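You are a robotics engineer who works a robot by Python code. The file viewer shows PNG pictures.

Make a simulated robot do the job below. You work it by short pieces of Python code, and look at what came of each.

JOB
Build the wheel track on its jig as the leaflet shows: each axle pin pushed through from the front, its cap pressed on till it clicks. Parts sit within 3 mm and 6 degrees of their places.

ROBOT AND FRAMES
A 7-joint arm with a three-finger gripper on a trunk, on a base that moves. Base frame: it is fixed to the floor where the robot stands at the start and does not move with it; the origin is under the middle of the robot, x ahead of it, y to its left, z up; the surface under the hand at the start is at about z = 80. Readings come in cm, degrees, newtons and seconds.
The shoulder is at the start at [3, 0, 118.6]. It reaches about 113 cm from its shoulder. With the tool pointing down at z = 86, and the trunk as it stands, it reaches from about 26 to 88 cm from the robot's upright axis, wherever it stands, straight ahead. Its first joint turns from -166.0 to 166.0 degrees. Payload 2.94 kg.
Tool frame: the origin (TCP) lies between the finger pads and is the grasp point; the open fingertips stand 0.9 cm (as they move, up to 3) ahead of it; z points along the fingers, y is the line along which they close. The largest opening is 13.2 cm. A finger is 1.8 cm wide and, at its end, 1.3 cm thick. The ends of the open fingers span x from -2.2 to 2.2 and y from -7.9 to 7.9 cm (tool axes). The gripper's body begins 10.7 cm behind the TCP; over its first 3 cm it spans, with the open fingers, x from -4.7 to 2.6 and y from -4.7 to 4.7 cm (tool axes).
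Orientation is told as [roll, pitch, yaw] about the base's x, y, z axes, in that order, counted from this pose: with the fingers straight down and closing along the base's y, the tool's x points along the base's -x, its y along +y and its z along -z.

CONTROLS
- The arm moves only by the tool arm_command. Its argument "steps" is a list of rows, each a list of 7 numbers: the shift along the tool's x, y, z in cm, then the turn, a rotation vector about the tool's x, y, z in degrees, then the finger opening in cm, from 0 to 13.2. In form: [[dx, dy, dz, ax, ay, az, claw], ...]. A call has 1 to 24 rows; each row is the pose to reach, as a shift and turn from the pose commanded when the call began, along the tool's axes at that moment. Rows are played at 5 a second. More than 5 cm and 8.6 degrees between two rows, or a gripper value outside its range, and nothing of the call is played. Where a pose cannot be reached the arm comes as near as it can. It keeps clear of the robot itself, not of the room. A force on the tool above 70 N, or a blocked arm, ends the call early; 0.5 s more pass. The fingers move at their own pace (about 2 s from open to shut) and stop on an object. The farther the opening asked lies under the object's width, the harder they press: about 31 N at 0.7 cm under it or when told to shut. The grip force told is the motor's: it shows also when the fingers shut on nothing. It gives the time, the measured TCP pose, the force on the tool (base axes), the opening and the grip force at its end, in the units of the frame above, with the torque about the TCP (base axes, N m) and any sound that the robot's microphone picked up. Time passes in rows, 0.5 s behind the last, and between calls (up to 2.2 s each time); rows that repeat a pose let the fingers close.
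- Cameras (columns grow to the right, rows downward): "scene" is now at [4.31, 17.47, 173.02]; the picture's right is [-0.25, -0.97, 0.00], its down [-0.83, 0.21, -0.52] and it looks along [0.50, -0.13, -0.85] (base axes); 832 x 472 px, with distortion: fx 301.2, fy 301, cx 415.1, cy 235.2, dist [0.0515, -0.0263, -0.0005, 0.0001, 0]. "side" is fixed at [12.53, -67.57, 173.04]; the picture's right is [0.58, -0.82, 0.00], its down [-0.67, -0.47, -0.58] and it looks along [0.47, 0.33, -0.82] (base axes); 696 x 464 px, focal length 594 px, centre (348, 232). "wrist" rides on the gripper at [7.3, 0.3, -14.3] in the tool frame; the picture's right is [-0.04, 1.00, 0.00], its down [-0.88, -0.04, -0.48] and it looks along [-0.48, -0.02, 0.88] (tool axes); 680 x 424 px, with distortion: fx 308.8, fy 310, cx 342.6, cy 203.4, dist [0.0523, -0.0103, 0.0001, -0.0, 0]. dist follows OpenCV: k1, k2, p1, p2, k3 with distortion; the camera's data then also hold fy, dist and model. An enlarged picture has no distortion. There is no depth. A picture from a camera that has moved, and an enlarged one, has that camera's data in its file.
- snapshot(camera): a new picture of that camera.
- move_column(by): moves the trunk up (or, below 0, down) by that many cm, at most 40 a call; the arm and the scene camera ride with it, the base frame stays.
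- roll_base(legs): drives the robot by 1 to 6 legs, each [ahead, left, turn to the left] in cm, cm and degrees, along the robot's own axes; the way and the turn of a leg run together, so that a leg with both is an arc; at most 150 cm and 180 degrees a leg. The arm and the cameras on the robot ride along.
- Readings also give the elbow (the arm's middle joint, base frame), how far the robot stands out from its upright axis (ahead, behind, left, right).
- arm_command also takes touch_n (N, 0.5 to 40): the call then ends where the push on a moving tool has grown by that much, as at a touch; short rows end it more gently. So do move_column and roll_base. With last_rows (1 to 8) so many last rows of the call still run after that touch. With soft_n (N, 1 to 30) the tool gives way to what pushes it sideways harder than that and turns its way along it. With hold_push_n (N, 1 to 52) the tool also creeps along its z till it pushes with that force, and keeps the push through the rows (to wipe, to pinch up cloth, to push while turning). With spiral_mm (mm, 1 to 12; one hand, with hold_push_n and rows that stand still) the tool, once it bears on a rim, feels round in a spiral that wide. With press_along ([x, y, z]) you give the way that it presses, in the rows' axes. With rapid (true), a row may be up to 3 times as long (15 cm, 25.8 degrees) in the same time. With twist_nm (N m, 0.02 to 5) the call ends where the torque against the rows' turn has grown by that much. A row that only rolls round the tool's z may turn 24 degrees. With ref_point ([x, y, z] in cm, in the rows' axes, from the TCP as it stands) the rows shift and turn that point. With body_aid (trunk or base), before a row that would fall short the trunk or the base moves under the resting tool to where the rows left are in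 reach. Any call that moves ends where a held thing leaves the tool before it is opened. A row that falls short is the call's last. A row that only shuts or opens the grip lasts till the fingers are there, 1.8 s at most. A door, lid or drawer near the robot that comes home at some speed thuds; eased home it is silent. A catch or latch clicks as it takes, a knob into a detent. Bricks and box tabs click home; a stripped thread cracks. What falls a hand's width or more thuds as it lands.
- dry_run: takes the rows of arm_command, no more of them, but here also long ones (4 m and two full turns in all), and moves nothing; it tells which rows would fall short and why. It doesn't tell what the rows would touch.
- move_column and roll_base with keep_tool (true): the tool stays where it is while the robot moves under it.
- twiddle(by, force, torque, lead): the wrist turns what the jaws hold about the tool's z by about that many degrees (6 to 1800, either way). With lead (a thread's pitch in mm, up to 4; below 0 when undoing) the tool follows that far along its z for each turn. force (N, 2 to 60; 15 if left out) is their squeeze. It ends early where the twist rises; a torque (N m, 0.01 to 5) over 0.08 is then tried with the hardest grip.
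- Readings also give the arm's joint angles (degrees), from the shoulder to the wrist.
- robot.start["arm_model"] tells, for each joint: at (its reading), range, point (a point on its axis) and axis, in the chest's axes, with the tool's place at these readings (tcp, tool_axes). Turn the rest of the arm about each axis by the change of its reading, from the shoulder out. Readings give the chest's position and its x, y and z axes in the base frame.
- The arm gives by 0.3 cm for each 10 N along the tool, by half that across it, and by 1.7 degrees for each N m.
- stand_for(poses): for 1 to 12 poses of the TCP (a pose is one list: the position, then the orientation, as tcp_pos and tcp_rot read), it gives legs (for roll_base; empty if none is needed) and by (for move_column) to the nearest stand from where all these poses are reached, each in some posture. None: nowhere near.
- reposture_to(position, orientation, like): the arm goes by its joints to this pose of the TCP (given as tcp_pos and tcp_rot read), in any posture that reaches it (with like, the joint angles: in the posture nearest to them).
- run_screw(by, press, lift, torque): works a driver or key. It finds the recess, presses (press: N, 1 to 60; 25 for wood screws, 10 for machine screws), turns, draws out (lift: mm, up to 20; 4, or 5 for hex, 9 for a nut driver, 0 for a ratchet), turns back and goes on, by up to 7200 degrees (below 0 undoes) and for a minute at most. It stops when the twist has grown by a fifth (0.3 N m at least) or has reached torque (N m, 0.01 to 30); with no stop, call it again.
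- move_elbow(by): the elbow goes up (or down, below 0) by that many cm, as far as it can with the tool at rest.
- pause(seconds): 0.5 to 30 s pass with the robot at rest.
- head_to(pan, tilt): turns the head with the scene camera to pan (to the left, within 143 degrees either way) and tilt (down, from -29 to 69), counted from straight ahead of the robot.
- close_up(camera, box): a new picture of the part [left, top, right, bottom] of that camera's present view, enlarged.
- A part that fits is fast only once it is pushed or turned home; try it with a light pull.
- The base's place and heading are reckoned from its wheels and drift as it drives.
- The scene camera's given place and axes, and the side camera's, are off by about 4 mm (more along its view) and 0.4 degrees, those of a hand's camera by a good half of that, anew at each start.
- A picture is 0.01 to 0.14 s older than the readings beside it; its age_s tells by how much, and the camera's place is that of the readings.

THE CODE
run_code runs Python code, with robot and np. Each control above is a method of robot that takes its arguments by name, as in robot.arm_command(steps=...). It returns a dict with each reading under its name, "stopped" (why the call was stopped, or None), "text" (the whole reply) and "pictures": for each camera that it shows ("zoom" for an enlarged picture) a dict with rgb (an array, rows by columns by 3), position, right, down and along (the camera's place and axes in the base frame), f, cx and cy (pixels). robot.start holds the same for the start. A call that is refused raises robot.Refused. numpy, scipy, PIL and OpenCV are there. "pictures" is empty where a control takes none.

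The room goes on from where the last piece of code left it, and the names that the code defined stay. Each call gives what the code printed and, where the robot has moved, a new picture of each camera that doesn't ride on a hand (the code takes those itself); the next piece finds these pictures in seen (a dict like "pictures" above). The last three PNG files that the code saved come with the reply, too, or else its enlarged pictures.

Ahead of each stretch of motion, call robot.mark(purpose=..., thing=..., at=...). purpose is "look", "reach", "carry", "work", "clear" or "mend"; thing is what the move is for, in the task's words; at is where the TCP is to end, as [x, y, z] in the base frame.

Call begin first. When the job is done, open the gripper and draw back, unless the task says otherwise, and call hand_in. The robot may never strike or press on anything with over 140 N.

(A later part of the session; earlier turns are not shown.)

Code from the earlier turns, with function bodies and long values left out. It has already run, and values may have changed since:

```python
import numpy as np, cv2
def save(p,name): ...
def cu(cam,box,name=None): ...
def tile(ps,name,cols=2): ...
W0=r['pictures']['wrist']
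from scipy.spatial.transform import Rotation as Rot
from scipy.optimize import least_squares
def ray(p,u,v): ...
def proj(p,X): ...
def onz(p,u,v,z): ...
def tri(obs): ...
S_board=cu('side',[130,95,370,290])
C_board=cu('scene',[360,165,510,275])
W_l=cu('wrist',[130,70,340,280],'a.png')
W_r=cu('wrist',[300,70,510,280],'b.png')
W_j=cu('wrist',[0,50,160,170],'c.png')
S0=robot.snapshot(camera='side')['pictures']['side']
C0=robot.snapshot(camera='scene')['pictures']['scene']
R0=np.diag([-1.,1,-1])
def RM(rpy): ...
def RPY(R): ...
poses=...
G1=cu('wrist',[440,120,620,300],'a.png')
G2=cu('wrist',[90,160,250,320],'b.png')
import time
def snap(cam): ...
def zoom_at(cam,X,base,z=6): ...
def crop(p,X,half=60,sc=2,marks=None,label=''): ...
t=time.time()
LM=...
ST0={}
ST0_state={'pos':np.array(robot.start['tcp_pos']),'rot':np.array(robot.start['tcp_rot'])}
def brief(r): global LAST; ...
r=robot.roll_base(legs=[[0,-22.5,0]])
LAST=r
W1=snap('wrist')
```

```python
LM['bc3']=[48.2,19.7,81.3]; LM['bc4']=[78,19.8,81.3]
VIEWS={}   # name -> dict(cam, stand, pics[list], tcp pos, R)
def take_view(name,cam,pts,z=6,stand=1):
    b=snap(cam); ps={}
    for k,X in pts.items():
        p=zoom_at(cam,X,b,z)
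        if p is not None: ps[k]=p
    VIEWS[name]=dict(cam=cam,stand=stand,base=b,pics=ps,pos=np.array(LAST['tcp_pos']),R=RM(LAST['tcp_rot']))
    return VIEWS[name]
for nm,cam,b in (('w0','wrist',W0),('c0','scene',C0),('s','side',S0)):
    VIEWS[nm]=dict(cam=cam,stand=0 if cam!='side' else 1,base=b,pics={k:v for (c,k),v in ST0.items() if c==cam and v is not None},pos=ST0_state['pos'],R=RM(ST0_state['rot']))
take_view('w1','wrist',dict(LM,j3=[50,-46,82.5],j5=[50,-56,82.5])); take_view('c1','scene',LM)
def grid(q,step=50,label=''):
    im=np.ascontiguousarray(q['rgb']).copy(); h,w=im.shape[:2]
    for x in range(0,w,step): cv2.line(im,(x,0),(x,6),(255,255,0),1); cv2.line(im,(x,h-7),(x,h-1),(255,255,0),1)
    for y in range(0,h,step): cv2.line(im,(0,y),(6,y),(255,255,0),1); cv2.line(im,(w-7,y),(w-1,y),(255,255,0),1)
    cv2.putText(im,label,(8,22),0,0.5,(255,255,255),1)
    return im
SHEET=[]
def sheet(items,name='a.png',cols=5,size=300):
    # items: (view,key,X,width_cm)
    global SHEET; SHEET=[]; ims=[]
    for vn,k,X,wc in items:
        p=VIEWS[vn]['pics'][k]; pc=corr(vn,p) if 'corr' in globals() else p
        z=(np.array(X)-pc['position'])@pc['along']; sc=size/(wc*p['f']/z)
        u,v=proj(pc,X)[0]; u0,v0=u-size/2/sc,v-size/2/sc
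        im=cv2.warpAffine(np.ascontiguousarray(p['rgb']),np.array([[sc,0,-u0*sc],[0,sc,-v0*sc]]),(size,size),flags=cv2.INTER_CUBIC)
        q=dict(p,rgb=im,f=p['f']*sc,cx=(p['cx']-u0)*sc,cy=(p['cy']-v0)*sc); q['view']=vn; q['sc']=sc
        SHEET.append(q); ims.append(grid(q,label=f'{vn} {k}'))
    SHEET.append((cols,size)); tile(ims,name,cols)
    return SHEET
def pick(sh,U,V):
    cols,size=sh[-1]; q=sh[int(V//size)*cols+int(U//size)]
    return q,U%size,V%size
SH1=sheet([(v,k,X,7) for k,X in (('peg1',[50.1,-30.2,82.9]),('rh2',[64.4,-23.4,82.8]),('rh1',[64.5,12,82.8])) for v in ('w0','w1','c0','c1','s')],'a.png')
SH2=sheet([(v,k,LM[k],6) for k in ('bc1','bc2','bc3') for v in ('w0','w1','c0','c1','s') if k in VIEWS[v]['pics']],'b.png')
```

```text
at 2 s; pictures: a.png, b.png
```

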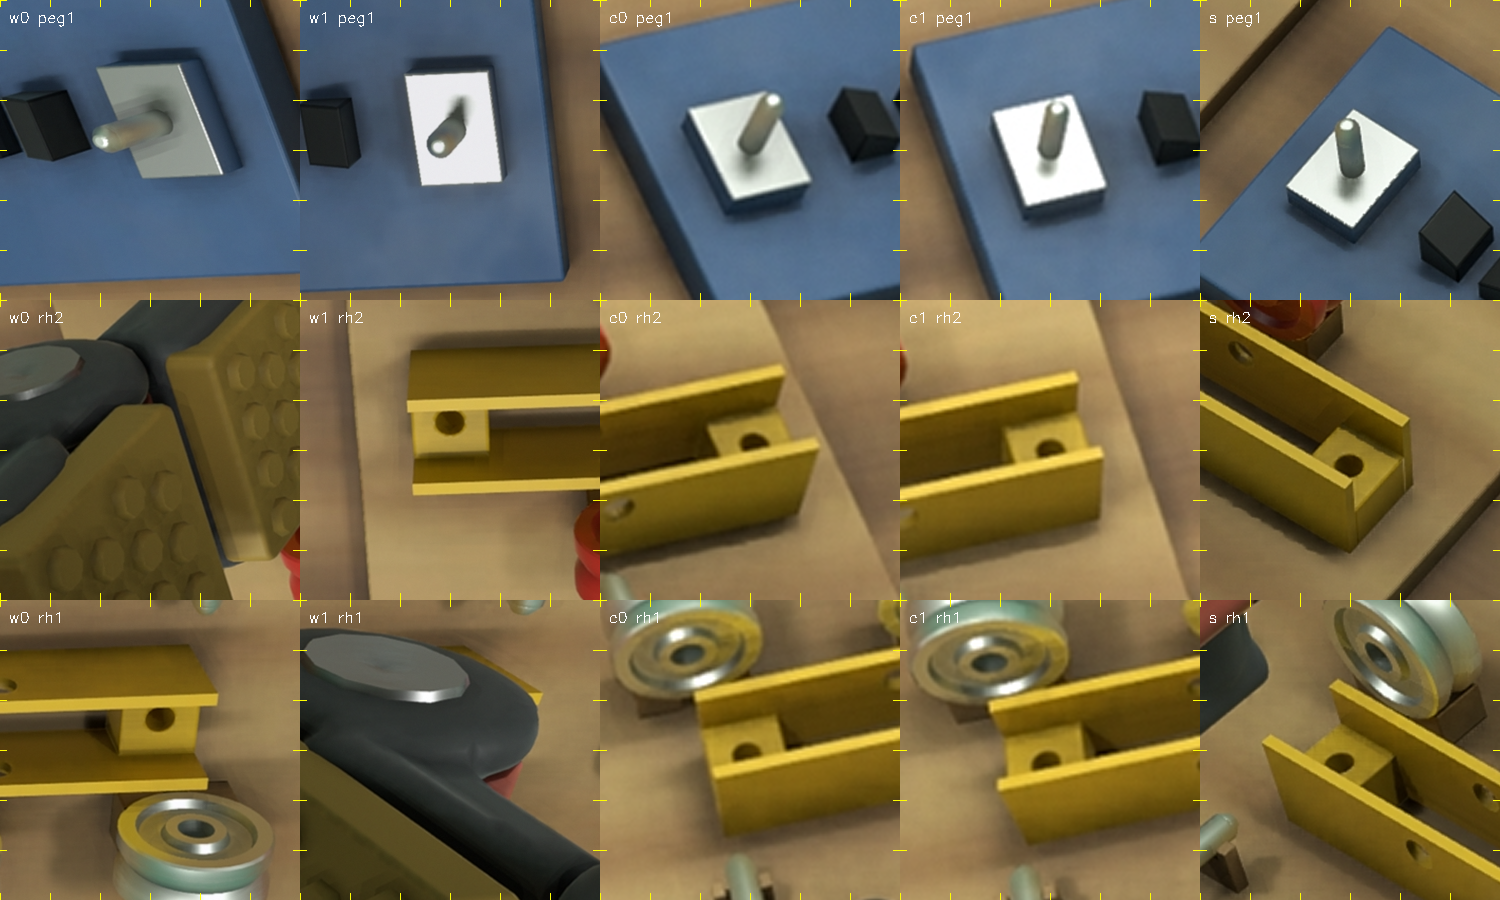

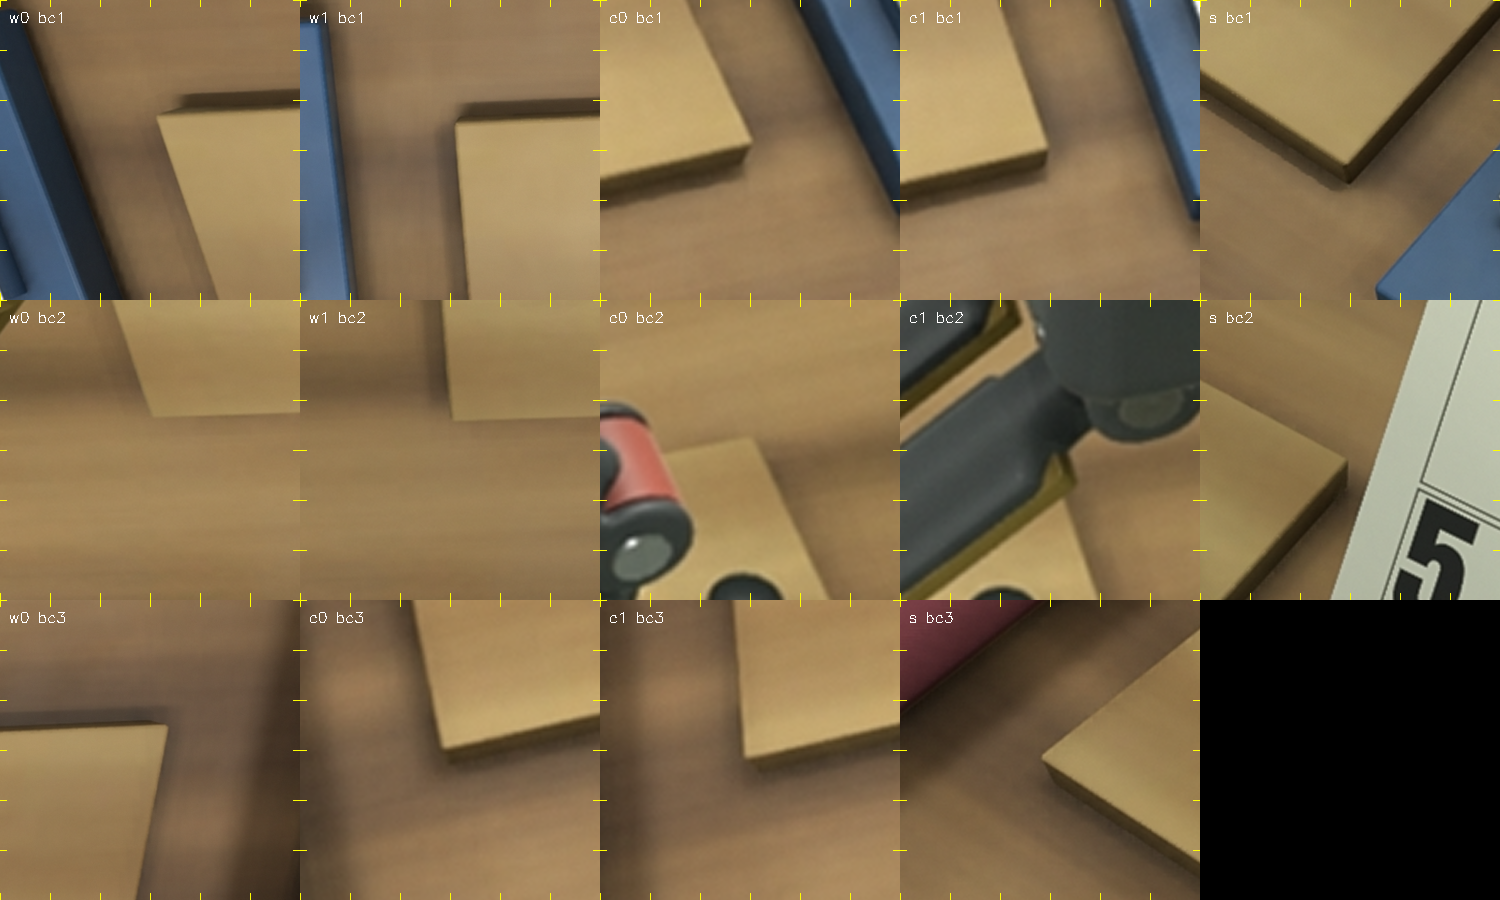

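```python
OBS=[]
def add(sh,name,*uvs,sig=1.2):
    for U,V in uvs:
        q,u,v=pick(sh,U,V); OBS.append((name,{k:q[k] for k in q if k!='rgb'},u,v,sig*max(1,q['sc'])))
add(SH1,'p1FR',(97,68),(404.5,74),(810,179),(1105.5,188),(1353,228))
add(SH1,'p1FL',(181,64),(488,71),(729,200),(1024,207),(1287,186))
add(SH1,'p1BL',(223,174),(501.5,181),(688,111),(992,112),(1354,110))
add(SH1,'p1BR',(142,178),(421,185),(1072,95),(1419,152))
add(SH1,'rFRt',(407,401),(819,447),(1103,456),(1348,488)); add(SH1,'rBRt',(413,495),(781,365),(1076,371),(1409,418))
add(SH1,'rFRb',(411,350),(799,514),(1100,518),(1351,552),sig=2); add(SH1,'rh2',(450,422),(1349,466))
add(SH1,'rFLt',(217,693),(713,778),(999,790),(1262,742)); add(SH1,'rBLt',(207,788),(696,692),(989,703),(1337,680))
add(SH1,'rFLb',(190,644),(724,836),(1026,845),sig=2); add(SH1,'rh1',(160,719),(1339,761))
add(SH2,'bc1',(157,115),(455,123),(752,143),(1048,148),(1347,166)); add(SH2,'bc2',(153,417),(453,421),(751,437),(1347,461)); add(SH2,'bc3',(168,725),(443,748),(745,758),(1042,758))
CAL={'wrist':np.zeros(6),'scene':np.zeros(6),'side':np.zeros(6),'st0':np.zeros(3)}; VC={}
def applyc(p,c,stand=1,st0=None,vc=None):
    A=np.stack([p['right'],p['down'],p['along']],1); o=np.array(p['position'])+A@c[:3]; A=A@Rot.from_rotvec(np.radians(c[3:])).as_matrix()
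    if vc is not None: o=o+vc[:3]; A=Rot.from_rotvec(np.radians(vc[3:])).as_matrix()@A
    if stand==0:
        Q=Rot.from_euler('z',st0[2],degrees=True).as_matrix(); o=Q@o+[st0[0],st0[1],0]; A=Q@A
    q=dict(p); q.update(position=o,right=A[:,0],down=A[:,1],along=A[:,2]); return q
def corr(vn,p,cal=None,vcs=None):
    cal=CAL if cal is None else cal; vcs=VC if vcs is None else vcs; V=VIEWS[vn]
    return applyc(p,cal[V['cam']],V['stand'],cal['st0'],vcs.get(vn))
PT={}
SAMEZ=[['p1FR','p1FL','p1BL','p1BR','p2FR','p2FL','p2BL','p2BR'],['rFRt','rBRt','rFLt','rBLt'],['bc1','bc2','bc3','bc4','rFRb','rFLb'],['rh1','rh2']]
def bundle(verbose=True):
    global CAL,VC
    names=sorted({o[0] for o in OBS}); vns=sorted({o[1]['view'] for o in OBS if o[1]['view'][0] in 'wc'})
    for n in names:
        if n not in PT:
            ob=[(corr(q['view'],q),u,v) for m,q,u,v,s in OBS if m==n]
            PT[n]=tri(ob)[0] if len(ob)>1 else onz(*ob[0],82.3)
    x0=np.concatenate([CAL['wrist'],CAL['scene'],CAL['side'],CAL['st0']]+[VC.get(v,np.zeros(6)) for v in vns]+[PT[n] for n in names])
    def un(x):
        cal={'wrist':x[:6],'scene':x[6:12],'side':x[12:18],'st0':x[18:21]}; k=21+6*len(vns)
        return cal,dict(zip(vns,x[21:k].reshape(-1,6))),dict(zip(names,x[k:].reshape(-1,3)))
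    def res(x):
        cal,vcs,P=un(x); r=[]; cache={}
        for n,q,u,v,s in OBS:
            vn=q['view']
            if vn not in cache: cache[vn]=corr(vn,q,cal,vcs)
            c=cache[vn]; d=P[n]-c['position']; z=d@c['along']
            r+= [(q['f']*(d@c['right'])/z+q['cx']-u)/s,(q['f']*(d@c['down'])/z+q['cy']-v)/s]
        r=[np.array(r),cal['wrist']/[.22,.22,.3,.25,.25,.25],cal['scene']/[.4,.4,.6,.4,.4,.4],cal['side']/[.6,.6,.7,.45,.45,.45],cal['st0']/[.4,.4,.3]]
        r+=[vcs[v]/[.025,.025,.025,.05,.05,.05] for v in vns]
        for g in SAMEZ:
            zs=np.array([P[n][2] for n in g if n in P])
            if len(zs)>1: r.append((zs-zs.mean())/0.01)
        return np.concatenate(r)
    s=least_squares(res,x0,loss='soft_l1',f_scale=2); CAL,vcs,P=un(s.x); VC.update(vcs); PT.update(P)
    sd=np.sqrt(np.diag(np.linalg.inv(s.jac.T@s.jac))); c,_,Ps=un(sd)
    e=s.fun[:2*len(OBS)].reshape(-1,2); print('rms',np.sqrt((e**2).mean()).round(2),[(o[0],o[1]['view'],x.round(1)) for o,x in zip(OBS,e) if np.abs(x).max()>2.5])
    for k in CAL: print(k,CAL[k],'+-',c[k])
    if verbose:
        for n in names: print(n,P[n],Ps[n])
bundle()
```

```text
rms 0.32 []
wrist [-0.02 -0.01  0.05 -0.14  0.09 -0.01] +- [0.2  0.2  0.28 0.15 0.15 0.17]
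scene [ 0.04  0.02 -0.23 -0.29 -0.07  0.26] +- [0.29 0.3  0.42 0.18 0.16 0.17]
side [-0.06 -0.18  0.13 -0.14 -0.09  0.03] +- [0.33 0.37 0.48 0.16 0.15 0.17]
st0 [ 0.06 -0.09  0.12] +- [0.09 0.18 0.08]
bc1 [ 47.91 -25.64  80.85] [0.26 0.22 0.46]
bc2 [ 77.71 -25.64  80.85] [0.41 0.26 0.46]
bc3 [47.93 20.19 80.85] [0.3  0.38 0.46]
p1BL [ 51.13 -29.17  82.18] [0.27 0.22 0.45]
p1BR [ 51.13 -31.12  82.18] [0.27 0.22 0.45]
p1FL [ 48.6  -29.15  82.18] [0.26 0.22 0.45]
p1FR [ 48.6  -31.12  82.19] [0.26 0.22 0.45]
rBLt [65.31 13.28 83.51] [0.35 0.35 0.45]
rBRt [ 65.29 -24.22  83.51] [0.34 0.23 0.45]
rFLb [62.9  13.34 80.85] [0.35 0.35 0.46]
rFLt [62.85 13.27 83.51] [0.34 0.35 0.45]
rFRb [ 62.86 -24.21  80.85] [0.33 0.23 0.46]
rFRt [ 62.84 -24.23  83.51] [0.32 0.23 0.45]
rh1 [64.08 12.37 82.37] [0.35 0.34 0.46]
rh2 [ 64.02 -23.33  82.37] [0.33 0.23 0.46]
at 2 s; pictures: none, as the robot has not moved
```

```python
Sb=corr('s',S_board); Cb=corr('c0',C_board); Wl=corr('w0',W_l); Wr=corr('w0',W_r)
wh=[tri(o) for o in ([(Sb,195,76),(Cb,196,224),(Wr,401,298)],[(Sb,246,106),(Wr,313,300)],[(Sb,303,136),(Wr,225,302),(Wl,565,299)],[(Sb,358,168),(Cb,415,180),(Wr,138,305),(Wl,477,302)],[(Sb,418,202),(Cb,486,166),(Wl,392,305)],[(Sb,479,235),(Wl,305,307)])]
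for w in wh: print('wheel hub',w)
pn=[tri(o) for o in ([(Sb,121,147),(Cb,221,324),(Wr,410,171)],[(Sb,174,180),(Cb,296,309),(Wr,316,174)],[(Sb,229,213),(Cb,372,292),(Wr,219,179)],[(Sb,287,248),(Cb,446,276),(Wr,125,182)],[(Sb,346,284),(Cb,519,260),(Wl,372,186)],[(Sb,408,322),(Cb,591,243),(Wl,277,190)])]
for w in pn: print('pin head',w)
WH=[w[0] for w in wh]; PN=[w[0] for w in pn]
pts={'wh%d'%i:WH[i]+[0.7,0,0] for i in range(6)}; pts.update({'pn%d'%i:PN[i]+[1.8,0,0] for i in range(6)})
for vn,cam in (('w1','wrist'),('c1','scene'),('s','side')):
    for k in ('wh5','wh4','pn5','pn4'):
        VIEWS[vn]['pics'][k]=zoom_at(cam,pts[k],VIEWS[vn]['base'])
SH3=sheet([(v,k,pts[k],7) for k in ('wh5','pn5') for v in ('w1','c1','s')],'a.png',cols=3,size=500)
```

```text
wheel hub (array([66.78, 13.2 , 83.25]), [0.06, 0.06, 0.02])
wheel hub (array([66.57,  6.82, 83.39]), [0.02, 0.02])
wheel hub (array([66.66,  0.47, 83.13]), [0.21, 0.02, 0.21])
wheel hub (array([66.54, -5.88, 83.31]), [0.17, 0.08, 0.01, 0.22])
wheel hub (array([ 66.67, -12.25,  83.07]), [0.19, 0.02, 0.21])
wheel hub (array([ 66.61, -18.63,  83.19]), [0.3, 0.3])
pin head (array([57.38, 13.12, 82.36]), [0.03, 0.01, 0.04])
pin head (array([57.42,  6.9 , 82.1 ]), [0.01, 0.04, 0.04])
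pin head (array([57.41,  0.43, 82.22]), [0.04, 0.07, 0.11])
pin head (array([57.45, -5.94, 82.09]), [0.02, 0.07, 0.07])
pin head (array([ 57.47, -12.29,  82.05]), [0.01, 0.06, 0.07])
pin head (array([ 57.48, -18.74,  82.09]), [0.06, 0.08, 0.09])
at 2 s; pictures: a.png
```

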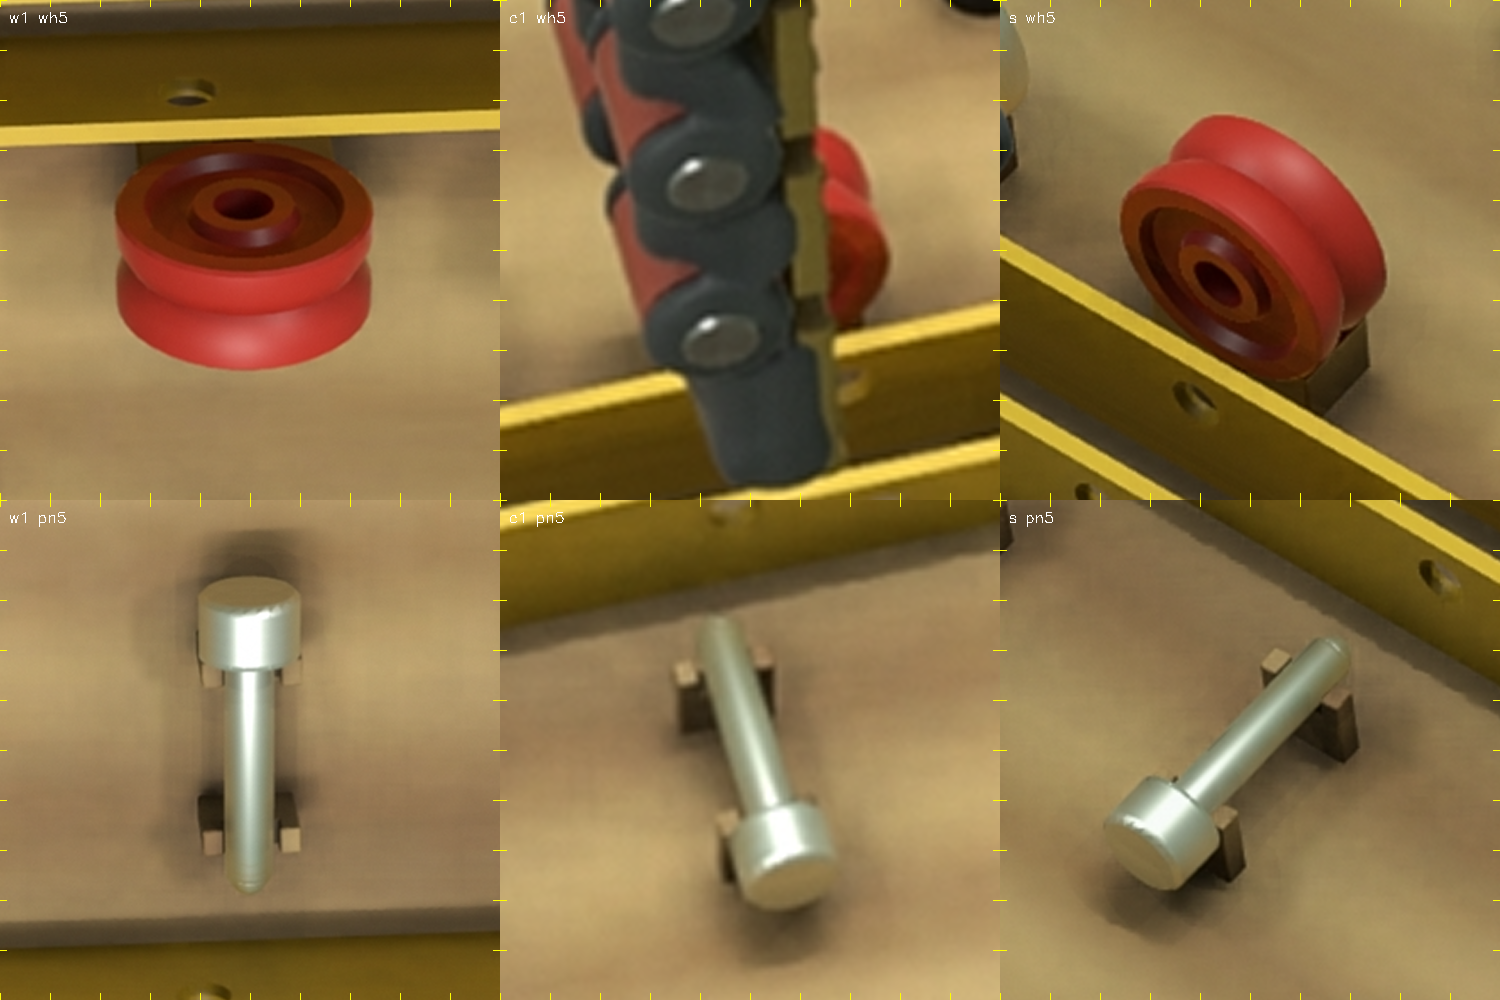

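```python
def pk(sh,U,V):
    q,u,v=pick(sh,U,V); return corr(q['view'],q),u,v
def T(sh,*uvs): return tri([pk(sh,*uv) for uv in uvs])
print('wheel bore',T(SH3,(243,204),(1218,283)))
print('rail back hole inner',T(SH3,(190,92),(1194,397)))
print('pin end face',T(SH3,(249,596),(786,881),(1143,852)))
print('pin tip',T(SH3,(249,890),(716,619),(1343,644)))
print('front post top',T(SH3,(290,672),(1226,815)),'rear post top',T(SH3,(290,840),(763,656),(1339,703)),T(SH3,(213,843),(686,671),(1276,659)))
def onx(p,u,v,x):
    o,d=ray(p,u,v); return o+d*(x-o[0])/d[0]
X=T(SH3,(243,204),(1218,283))[0]
print('wheel dia',onz(*pk(SH3,115,212),X[2]),onz(*pk(SH3,373,212),X[2]),'bore',onz(*pk(SH3,213,204),X[2]),onz(*pk(SH3,273,204),X[2]),'back',onz(*pk(SH3,117,295),X[2]))
print('head',onz(*pk(SH3,198,600),82.2),onz(*pk(SH3,301,600),82.2),onz(*pk(SH3,249,671),82.9),onz(*pk(SH3,249,612),82.9),'shank',onz(*pk(SH3,226,750),82.2),onz(*pk(SH3,273,750),82.2))
SH4=sheet([('w1','j5',[49.9,-56,82.2],8),('w1','j3',[49.9,-46,82.2],8),('s','peg2',[49.6,-65.8,82.2],7)],'a.png',cols=3,size=500)
```

```text
wheel bore (array([ 66.44, -18.74,  83.41]), [0.01, 0.01])
rail back hole inner (array([ 64.94, -19.43,  82.89]), [0.03, 0.03])
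pin end face (array([ 57.  , -18.71,  82.22]), [0.06, 0.04, 0.01])
pin tip (array([ 61.34, -18.77,  82.34]), [0.02, 0.02, 0.01])
front post top (array([ 59.12, -18.03,  79.97]), [0.15, 0.15]) rear post top (array([ 60.75, -18.86,  81.98]), [0.7, 0.45, 0.28]) (array([ 60.42, -18.6 ,  82.67]), [0.7, 0.5, 0.23])
wheel dia [ 66.48 -20.51  83.41] [ 66.62 -16.95  83.41] bore [ 66.4  -19.16  83.41] [ 66.44 -18.33  83.41] back [ 67.84 -20.51  83.41]
head [ 57.01 -19.45  82.2 ] [ 57.07 -18.05  82.2 ] [ 57.8  -18.81  82.9 ] [ 56.96 -18.81  82.9 ] shank [ 59.22 -19.08  82.2 ] [ 59.25 -18.43  82.2 ]
at 2 s; pictures: a.png
```

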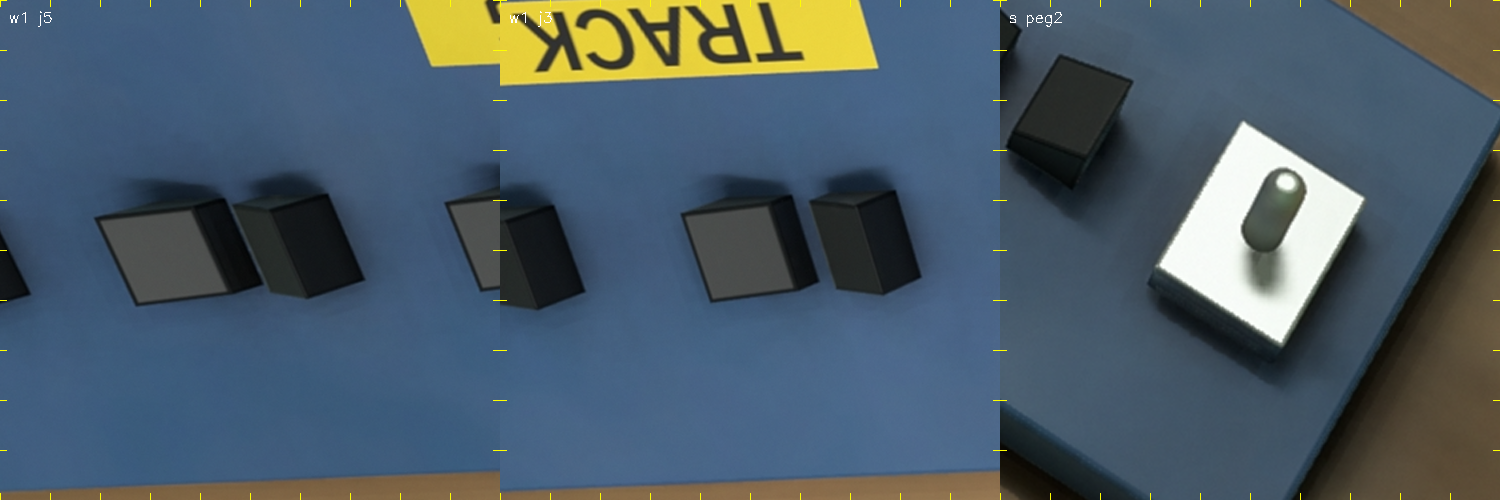

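```python
from scipy.spatial.transform import Slerp
add(SH4,'p2BL',(1243,121));add(SH4,'p2BR',(1366,198));add(SH4,'p2FR',(1283,345));add(SH4,'p2FL',(1153,267))
CMD={'p':np.array(LAST['tcp_pos']),'R':RM(LAST['tcp_rot']),'o':13.2}
def meas(): return np.array(LAST['tcp_pos']),RM(LAST['tcp_rot'])
def sync(): CMD['p'],CMD['R']=meas()
def plan(wps,v=4.2,vend=0.5,w=7.5,blend=4.0,acc=1.4,vstart=None):
    """wps: list of (pos,R,opening); returns absolute poses on a rounded path"""
    P=[CMD['p']]+[np.array(a[0],float) for a in wps]; Rs=[CMD['R']]+[a[1] for a in wps]; O=[CMD['o']]+[a[2] for a in wps]
    L=[max(np.linalg.norm(P[i+1]-P[i]),np.degrees(Rot.from_matrix(Rs[i].T@Rs[i+1]).magnitude())*v/w,1e-3) for i in range(len(wps))]
    S=np.concatenate([[0],np.cumsum(L)]); sl=Slerp(S,Rot.from_matrix(np.array(Rs))); P=np.array(P)
    def raw(s):
        s=np.clip(s,0,S[-1]); return np.stack([np.interp(s,S,P[:,k]) for k in range(3)],-1),sl(s)
    def pose(s):
        for i in range(1,len(S)-1):
            b=min(blend,L[i-1]*.5,L[i]*.5)
            if abs(s-S[i])<b:
                t=(s-S[i]+b)/(2*b); (pa,pb,pc),rr=raw(np.array([S[i]-b,S[i],S[i]+b]))
                ra=Slerp([0,1],rr[[0,1]])(t); rb=Slerp([0,1],rr[[1,2]])(t)
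                return (1-t)**2*pa+2*t*(1-t)*pb+t*t*pc,Slerp([0,1],Rot.concatenate([ra,rb]))(t).as_matrix()
        p,r=raw(np.array([s])); return p[0],r.as_matrix()[0]
    v0=min(v,acc) if vstart is None else vstart
    for n in range(1,200):
        k=np.arange(n); st=np.minimum(np.minimum(v,v0+acc*k),min(v,vend)+acc*0.7*(n-1-k))
        if st.sum()>=S[-1]: break
    ss=np.cumsum(st)*S[-1]/st.sum()
    return [pose(s)+(float(np.interp(s,S,O)),) for s in ss]
def rows_of(poses):
    return [[*map(float,CMD['R'].T@(p-CMD['p'])),*map(float,np.degrees(Rot.from_matrix(CMD['R'].T@R).as_rotvec())),float(np.clip(o,0,13.2))] for p,R,o in poses]
def play(poses,quiet=False,**kw):
    global LAST
    for i in range(0,len(poses),24):
        ch=poses[i:i+24]; r=robot.arm_command(steps=rows_of(ch),**kw); LAST=r
        CMD['p'],CMD['R'],CMD['o']=np.array(ch[-1][0]),ch[-1][1],ch[-1][2]
        if r['stopped']: sync(); break
    if not quiet or r['stopped']:
        brief(r); p,R=meas(); print('   n',len(poses),'err',p-ch[-1][0],np.degrees(Rot.from_matrix(R@ch[-1][1].T).as_rotvec()),'J',r['joint angles'])
    return r
def dry(poses):
    k=max(1,int(np.ceil(len(poses)/23))); print(len(poses),robot.dry_run(steps=rows_of(poses[::k]+[poses[-1]]))['text'])
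R90=RM([0,0,90])
ps=plan([([64.07,-2.75,91.0],R90,3.6)]); dry(ps)
robot.mark(purpose='reach',thing='rail',at=[64.07,-2.75,85.1])
r=play(ps); print(r['text'])
V=take_view('w2','wrist',{'rh1':PT['rh1'],'bc3':PT['bc3'],'bc4':[77.7,20.2,80.85]},z=5); save(V['base'],'a.png')
```

```text
16 every row is in reach
t 7.0 pos [63.83, -2.97, 91.27] rot [-0.1, -0.2, 89.8] F [-0.4, 0.0, -0.5] T [0.0, -0.02, 0.02] op 3.6 gf 0.1 | None ["joints allow a turn about the tool's z of: [240.0, -100.0]"]
   n 16 err [-0.24 -0.22  0.27] [ 0.2 -0.1 -0.2] J [-17.6, 31.3, 25.4, 81.6, 0.3, 41.3, -72.3]
clock: 7.0
tcp_pos: [63.83, -2.97, 91.27]
tcp_rot: [-0.1, -0.2, 89.8]
ft_force: [-0.4, 0.0, -0.5]
wrist_torque: [0.0, -0.02, 0.02]
opening: 3.6
gripper_force: 0.1
joint angles: [-17.6, 31.3, 25.4, 81.6, 0.3, 41.3, -72.3]
elbow: [34.04, -12.55, 146.65]
joints allow a turn about the tool's z of: [240.0, -100.0]
trunk travel left (down, up): [-25.0, 29.0]
robot x, y, heading: [-0.02, -22.83, -0.1]
stands out: [70.0, 27.0, 27.8, 27.0]
chest position: [0.65, -22.37, 118.59]
chest axes: [[1.0, 0.0014, -0.0053], [-0.0014, 1.0, -0.0024], [0.0053, 0.0024, 1.0]]
head pan, tilt: [-14.3, 58.5]
at 7 s; pictures: scene, side, a.png
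```

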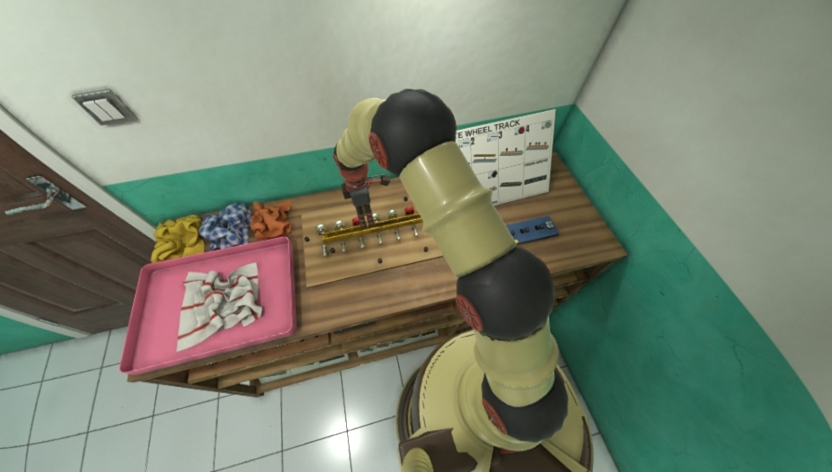

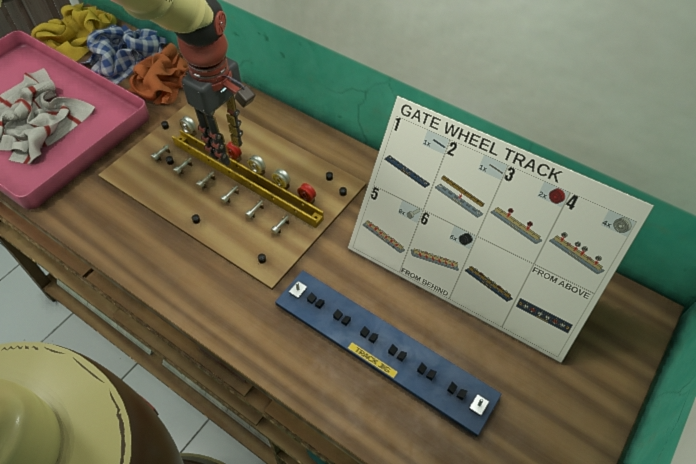

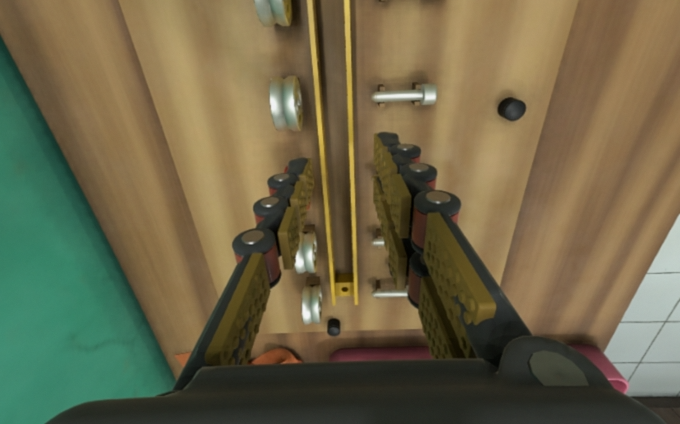

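```python
def more(vn,pts,z=6):
    V=VIEWS[vn]
    for k,X in pts.items():
        p=zoom_at(V['cam'],X,corr(vn,V['base']),z)
        if p is not None: V['pics'][k]=p
def tool2w(x,pose=None):
    p,R=meas() if pose is None else pose; return p+R@np.array(x,float)
def w2tool(X,pose=None):
    p,R=meas() if pose is None else pose; return R.T@(np.array(X)-p)
cp=[50.85,-4.6,81.6]
more('w2',{'wh3':[67.3,-5.93,83.4],'pn3':[59.2,-5.94,82.3],'cap':cp,'tip':tool2w([1.2,0,2.6]),'rail':[64.05,-10,83.5]},z=3)
more('w2',{'rh1':PT['rh1']})
take_view('c2','scene',{'peg2':[49.6,-65.8,82.2],'rh1':PT['rh1'],'bc3':PT['bc3'],'tip':tool2w([0,0,2.5]),'cap':cp})
more('s',{'cap':cp,'tip':tool2w([0,0,2.5]),'pn3':[59.2,-5.94,82.3],'wh3':[66.5,-5.93,83.4]})
SH5=sheet([('w2','rh1',PT['rh1'],8),('w2','tip',tool2w([1.2,0,2.6]),6),('s','tip',tool2w([0,0,1.5]),9),('c2','tip',tool2w([0,0,1.5]),9),
 ('w2','wh3',[67.3,-5.93,83.4],6),('w2','pn3',[59.2,-5.94,82.3],6),('s','pn3',[59.2,-5.94,82.3],6),('s','wh3',[66.5,-5.93,83.4],6),
 ('c2','peg2',[49.6,-65.8,82.2],8),('w2','cap',cp,4),('s','cap',cp,4),('w2','rail',[64.05,-8,83.5],6)],'a.png',cols=4,size=400)
print(VIEWS['w2']['pics'].keys())
```

```text
dict_keys(['rh1', 'bc3', 'bc4', 'wh3', 'pn3', 'cap', 'tip', 'rail'])
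at 7 s; pictures: a.png
```

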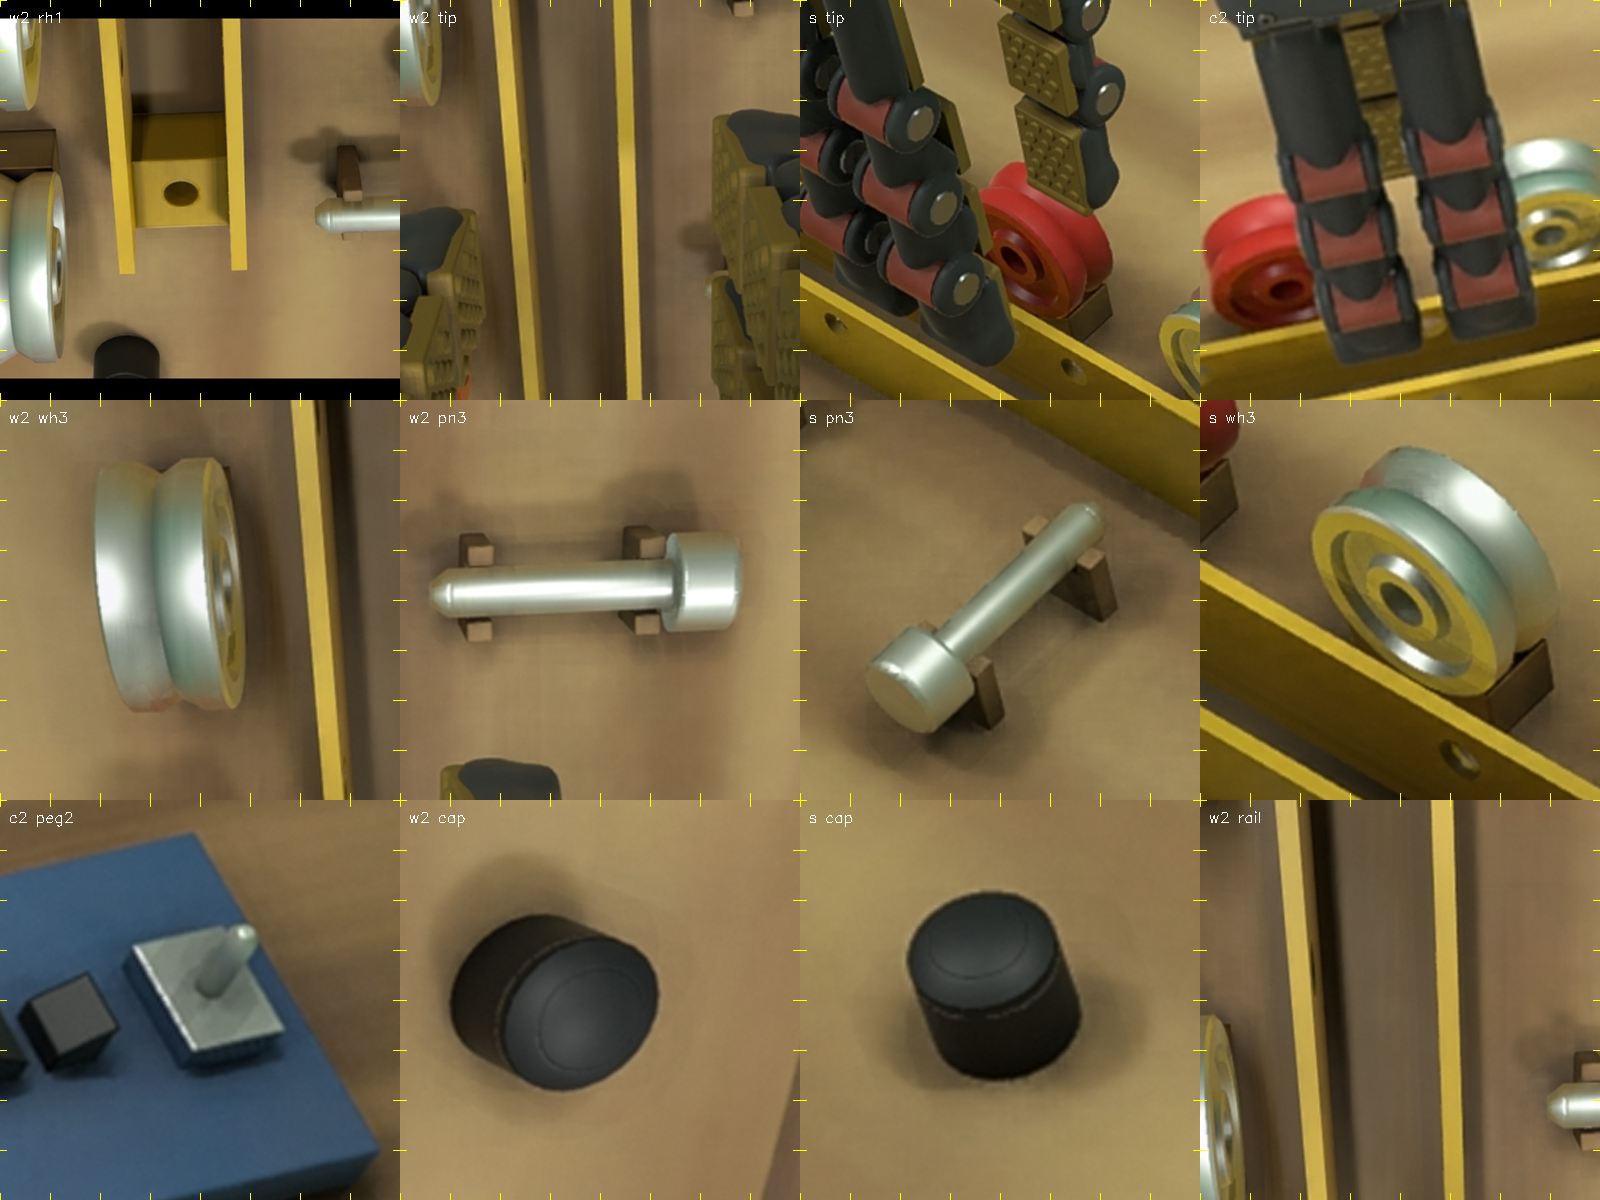

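```python
add(SH5,'rBLt',(120,274));add(SH5,'rFLt',(247,270));add(SH5,'rh1',(181,193))
add(SH5,'p2BL',(133,946));add(SH5,'p2FL',(192,1052));add(SH5,'p2FR',(284,1029))
add(SH5,'post3BR',(481,553),(1090,557));add(SH5,'post3BL',(480,632),(1035,524));add(SH5,'post3FR',(651,548),(981,663))
add(SH5,'capA_top',(590,1018),(980,944))
SH6=sheet([('w2','bc3',PT['bc3'],6),('w2','bc4',[77.7,20.2,80.85],6),('c2','bc3',PT['bc3'],6),('c2','rh1',PT['rh1'],7),('c2','cap',cp,4),('s','bc4',[77.7,20.2,80.85],6)],'a.png',cols=6,size=260)
bundle()
def ray_t(sh,U,V):
    o,d=ray(*pk(sh,U,V)); vw=VIEWS[pick(sh,U,V)[0]['view']]; return vw['R'].T@(o-vw['pos']),vw['R'].T@d
def on_t(sh,U,V,ax,val):
    o,d=ray_t(sh,U,V); return o+d*(val-o[ax])/d[ax]
print('single +x corner',on_t(SH5,476,211,0,0.9),'-x',on_t(SH5,487,317,0,-0.9),'pair',on_t(SH5,713,117,0,2.2), on_t(SH5,707,280,0,-0.4))
print(w2tool(T(SH5,(476,211),(1090,214))[0]),w2tool(T(SH5,(487,317),(1028,178))[0]))
```

```text
rms 0.32 []
wrist [ 0.09  0.15  0.19 -0.23  0.08  0.03] +- [0.09 0.14 0.23 0.14 0.14 0.17]
scene [ 0.03  0.02 -0.03 -0.18 -0.17  0.31] +- [0.26 0.29 0.34 0.16 0.14 0.16]
side [-0.16 -0.45  0.18 -0.17  0.01  0.05] +- [0.29 0.35 0.39 0.14 0.14 0.16]
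st0 [ 0.06 -0.13  0.12] +- [0.09 0.14 0.08]
bc1 [ 48.17 -25.55  80.84] [0.09 0.08 0.36]
bc2 [ 78.   -25.58  80.84] [0.16 0.12 0.36]
bc3 [48.22 20.25 80.84] [0.1  0.17 0.36]
capA_top [51.22 -4.36 82.31] [0.07 0.06 0.32]
p1BL [ 51.39 -29.07  82.17] [0.09 0.09 0.35]
p1BR [ 51.39 -31.03  82.17] [0.1  0.1  0.35]
p1FL [ 48.86 -29.05  82.17] [0.09 0.09 0.35]
p1FR [ 48.86 -31.02  82.17] [0.1  0.1  0.35]
p2BL [ 51.43 -64.78  82.17] [0.2  0.24 0.35]
p2BR [ 51.44 -66.73  82.17] [0.21 0.25 0.35]
p2FL [ 48.84 -64.75  82.17] [0.2  0.24 0.35]
p2FR [ 48.9  -66.76  82.17] [0.21 0.25 0.35]
post3BL [60.89 -5.31 82.29] [0.06 0.07 0.33]
post3BR [60.89 -6.44 82.31] [0.06 0.07 0.33]
post3FR [58.4  -6.41 82.28] [0.06 0.06 0.33]
rBLt [65.6  13.34 83.52] [0.09 0.15 0.34]
rBRt [ 65.55 -24.14  83.52] [0.1  0.1  0.34]
rFLb [63.2  13.4  80.84] [0.11 0.15 0.36]
rFLt [63.13 13.33 83.52] [0.09 0.14 0.34]
rFRb [ 63.13 -24.13  80.84] [0.11 0.1  0.36]
rFRt [ 63.1  -24.15  83.52] [0.1  0.09 0.34]
rh1 [64.37 12.43 82.34] [0.09 0.14 0.35]
rh2 [ 64.3  -23.25  82.34] [0.1  0.09 0.35]
single +x corner [ 0.9  -1.77  2.57] -x [-0.9  -1.76  2.65] pair [2.2  1.77 2.49] [-0.4   1.7   2.62]
[ 0.93 -1.81  2.65] [-0.8  -1.75  2.48]
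at 7 s; pictures: a.png
```

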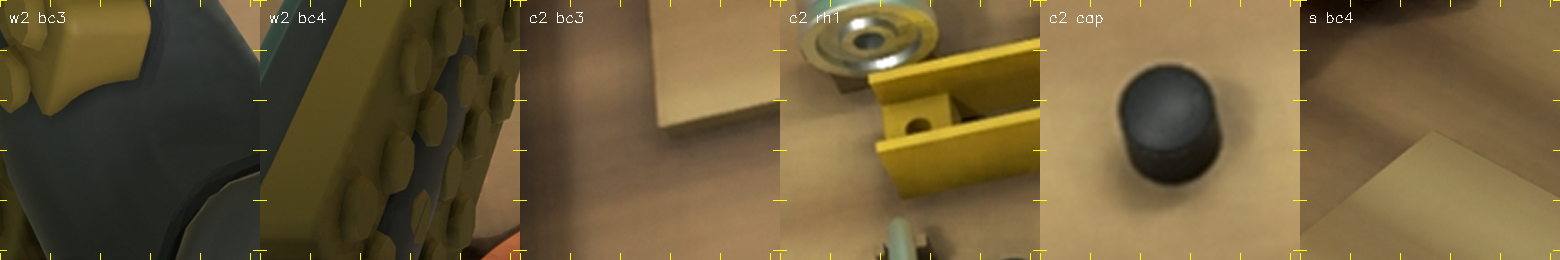

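```python
add(SH6,'bc3',(658,127));add(SH6,'rFLt',(876,151));add(SH6,'rBLt',(869,74));add(SH6,'bc4',(1435,131))
# tool-fixed points (open finger corners) as extra ties for the wrist camera
def addtool(vn,p,u,v,xt,sig):
    n='T%d'%len(TOOLPT); TOOLPT[n]=(vn,np.array(xt,float),sig); PT[n]=VIEWS[vn]['pos']+VIEWS[vn]['R']@np.array(xt,float)
TOOLPT={}
for p,u,v,xt in ((G1,220,48,(2.2,6.59,.9)),(G1,206,127,(.4,6.59,.9)),(G1,201,160,(-.4,6.59,.9)),(G1,188,223,(-2.2,6.59,.9)),(G2,451,43,(.9,-6.59,.9)),(G2,477,125,(-.9,-6.59,.9))):
    o,d=ray(applyc(p,CAL['wrist']),u,v); Rv=VIEWS['w0']['R']; o=Rv.T@(o-VIEWS['w0']['pos']); d=Rv.T@d
    print(xt,o+d*(xt[1]-o[1])/d[1],o+d*(xt[2]-o[2])/d[2])
bundle(False)
print({k:PT[k] for k in ('rh1','rh2','bc1','rFLt','rBLt','rFRt','rBRt','post3BL','post3BR')})
sync()
xr=np.mean([PT[k][0] for k in ('rFLt','rBLt','rFRt','rBRt')])
ps=plan([([xr,-2.68,84.9],R90,3.5)],v=2.0,vend=0.4,acc=0.8)
r=play(ps,touch_n=6)
V=take_view('w3','wrist',{'rh1':PT['rh1'],'tip':tool2w([1.2,0,2.6])},z=4); save(V['base'],'a.png')
```

```text
(2.2, 6.59, 0.9) [2.19 6.59 0.48] [2.05 6.77 0.9 ]
(0.4, 6.59, 0.9) [0.4  6.59 0.53] [0.23 6.75 0.9 ]
(-0.4, 6.59, 0.9) [-0.39  6.59  0.51] [-0.58  6.76  0.9 ]
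(-2.2, 6.59, 0.9) [-2.11  6.59  0.66] [-2.26  6.69  0.9 ]
(0.9, -6.59, 0.9) [ 0.87 -6.59  0.63] [ 0.76 -6.71  0.9 ]
(-0.9, -6.59, 0.9) [-1.07 -6.59  0.83] [-1.11 -6.62  0.9 ]
rms 0.32 []
wrist [ 0.09  0.15  0.19 -0.21  0.08  0.02] +- [0.09 0.14 0.23 0.13 0.14 0.16]
scene [-0.01 -0.01 -0.04 -0.21 -0.15  0.28] +- [0.25 0.28 0.33 0.16 0.14 0.16]
side [-0.14 -0.4   0.22 -0.15 -0.    0.06] +- [0.28 0.34 0.38 0.14 0.13 0.16]
st0 [ 0.07 -0.12  0.1 ] +- [0.09 0.14 0.07]
{'rh1': array([64.37, 12.42, 82.34]), 'rh2': array([ 64.29, -23.25,  82.34]), 'bc1': array([ 48.17, -25.55,  80.84]), 'rFLt': array([63.13, 13.32, 83.52]), 'rBLt': array([65.6 , 13.33, 83.52]), 'rFRt': array([ 63.09, -24.15,  83.52]), 'rBRt': array([ 65.54, -24.15,  83.52]), 'post3BL': array([60.9 , -5.32, 82.29]), 'post3BR': array([60.89, -6.45, 82.3 ])}
t 10.1 pos [64.35, -2.7, 84.74] rot [0.1, -0.1, 90.3] F [-0.6, -0.7, 0.2] T [-0.02, -0.01, -0.03] op 3.6 gf 0.0 | None ["joints allow a turn about the tool's z of: [240.0, -100.0]"]
   n 6 err [ 0.01 -0.02 -0.16] [0.1 0.1 0.3] J [-17.8, 37.2, 26.9, 78.4, 0.2, 37.2, -72.7]
at 10 s; pictures: scene, side, a.png
```

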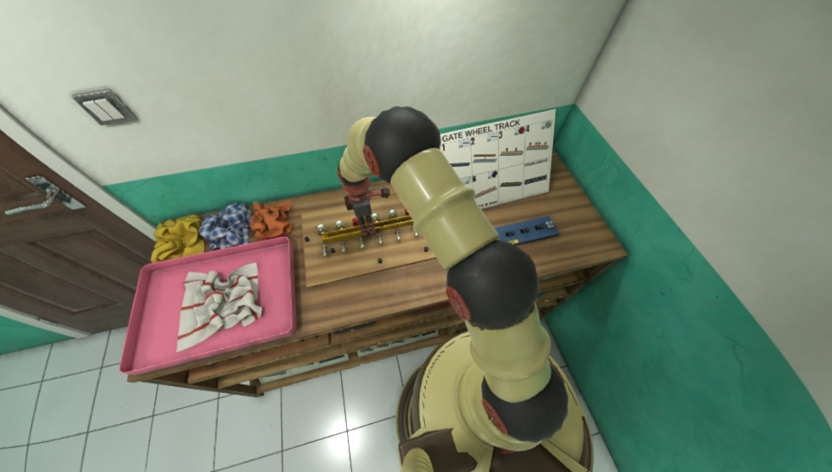

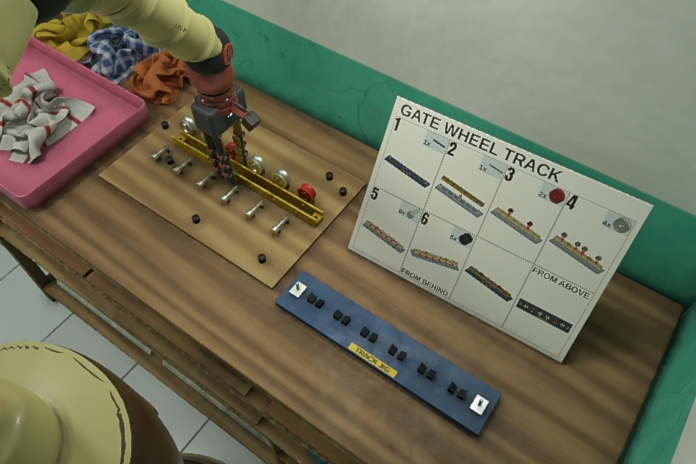

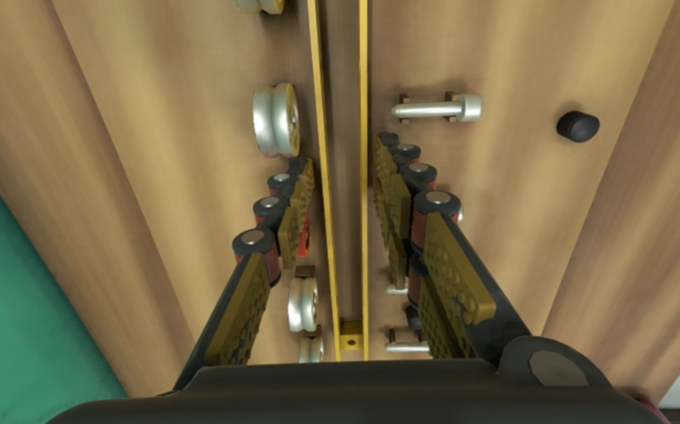

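```python
more('w3',{'pn3':[59.5,-5.88,82.3],'cap':PT['capA_top']},z=4)
SH7=sheet([('w3','rh1',PT['rh1'],7),('w3','pn3',[59.5,-5.88,82.3],6),('w3','cap',PT['capA_top'],4)],'a.png',cols=3,size=400)
def grip(o,n=1):
    ps=[(CMD['p'].copy(),CMD['R'].copy(),o)]*n
    return play(ps)
r=grip(1.2,2)
RAILG=meas()
V=take_view('h1','wrist',{'rh1':PT['rh1'],'tip':tool2w([1.2,0,2.6])},z=4)
SH8=sheet([('h1','rh1',PT['rh1'],7),('h1','tip',tool2w([1.2,0,2.6]),6)],'b.png',cols=2,size=400)
```

```text
t 11.4 pos [64.44, -2.75, 84.98] rot [0.3, -0.1, 90.1] F [-0.4, -1.1, 0.2] T [0.27, -0.01, 0.02] op 2.5 gf 30.2 | None ['mean force: [-0.29, 0.02, 0.12]', "joints allow a turn about the tool's z of: [240.0, -100.0]"]
   n 2 err [ 0.1  -0.07  0.08] [0.1 0.3 0.1] J [-17.8, 37.3, 26.9, 78.3, 0.2, 37.3, -72.4]
at 11 s; pictures: scene, side, a.png, b.png
```

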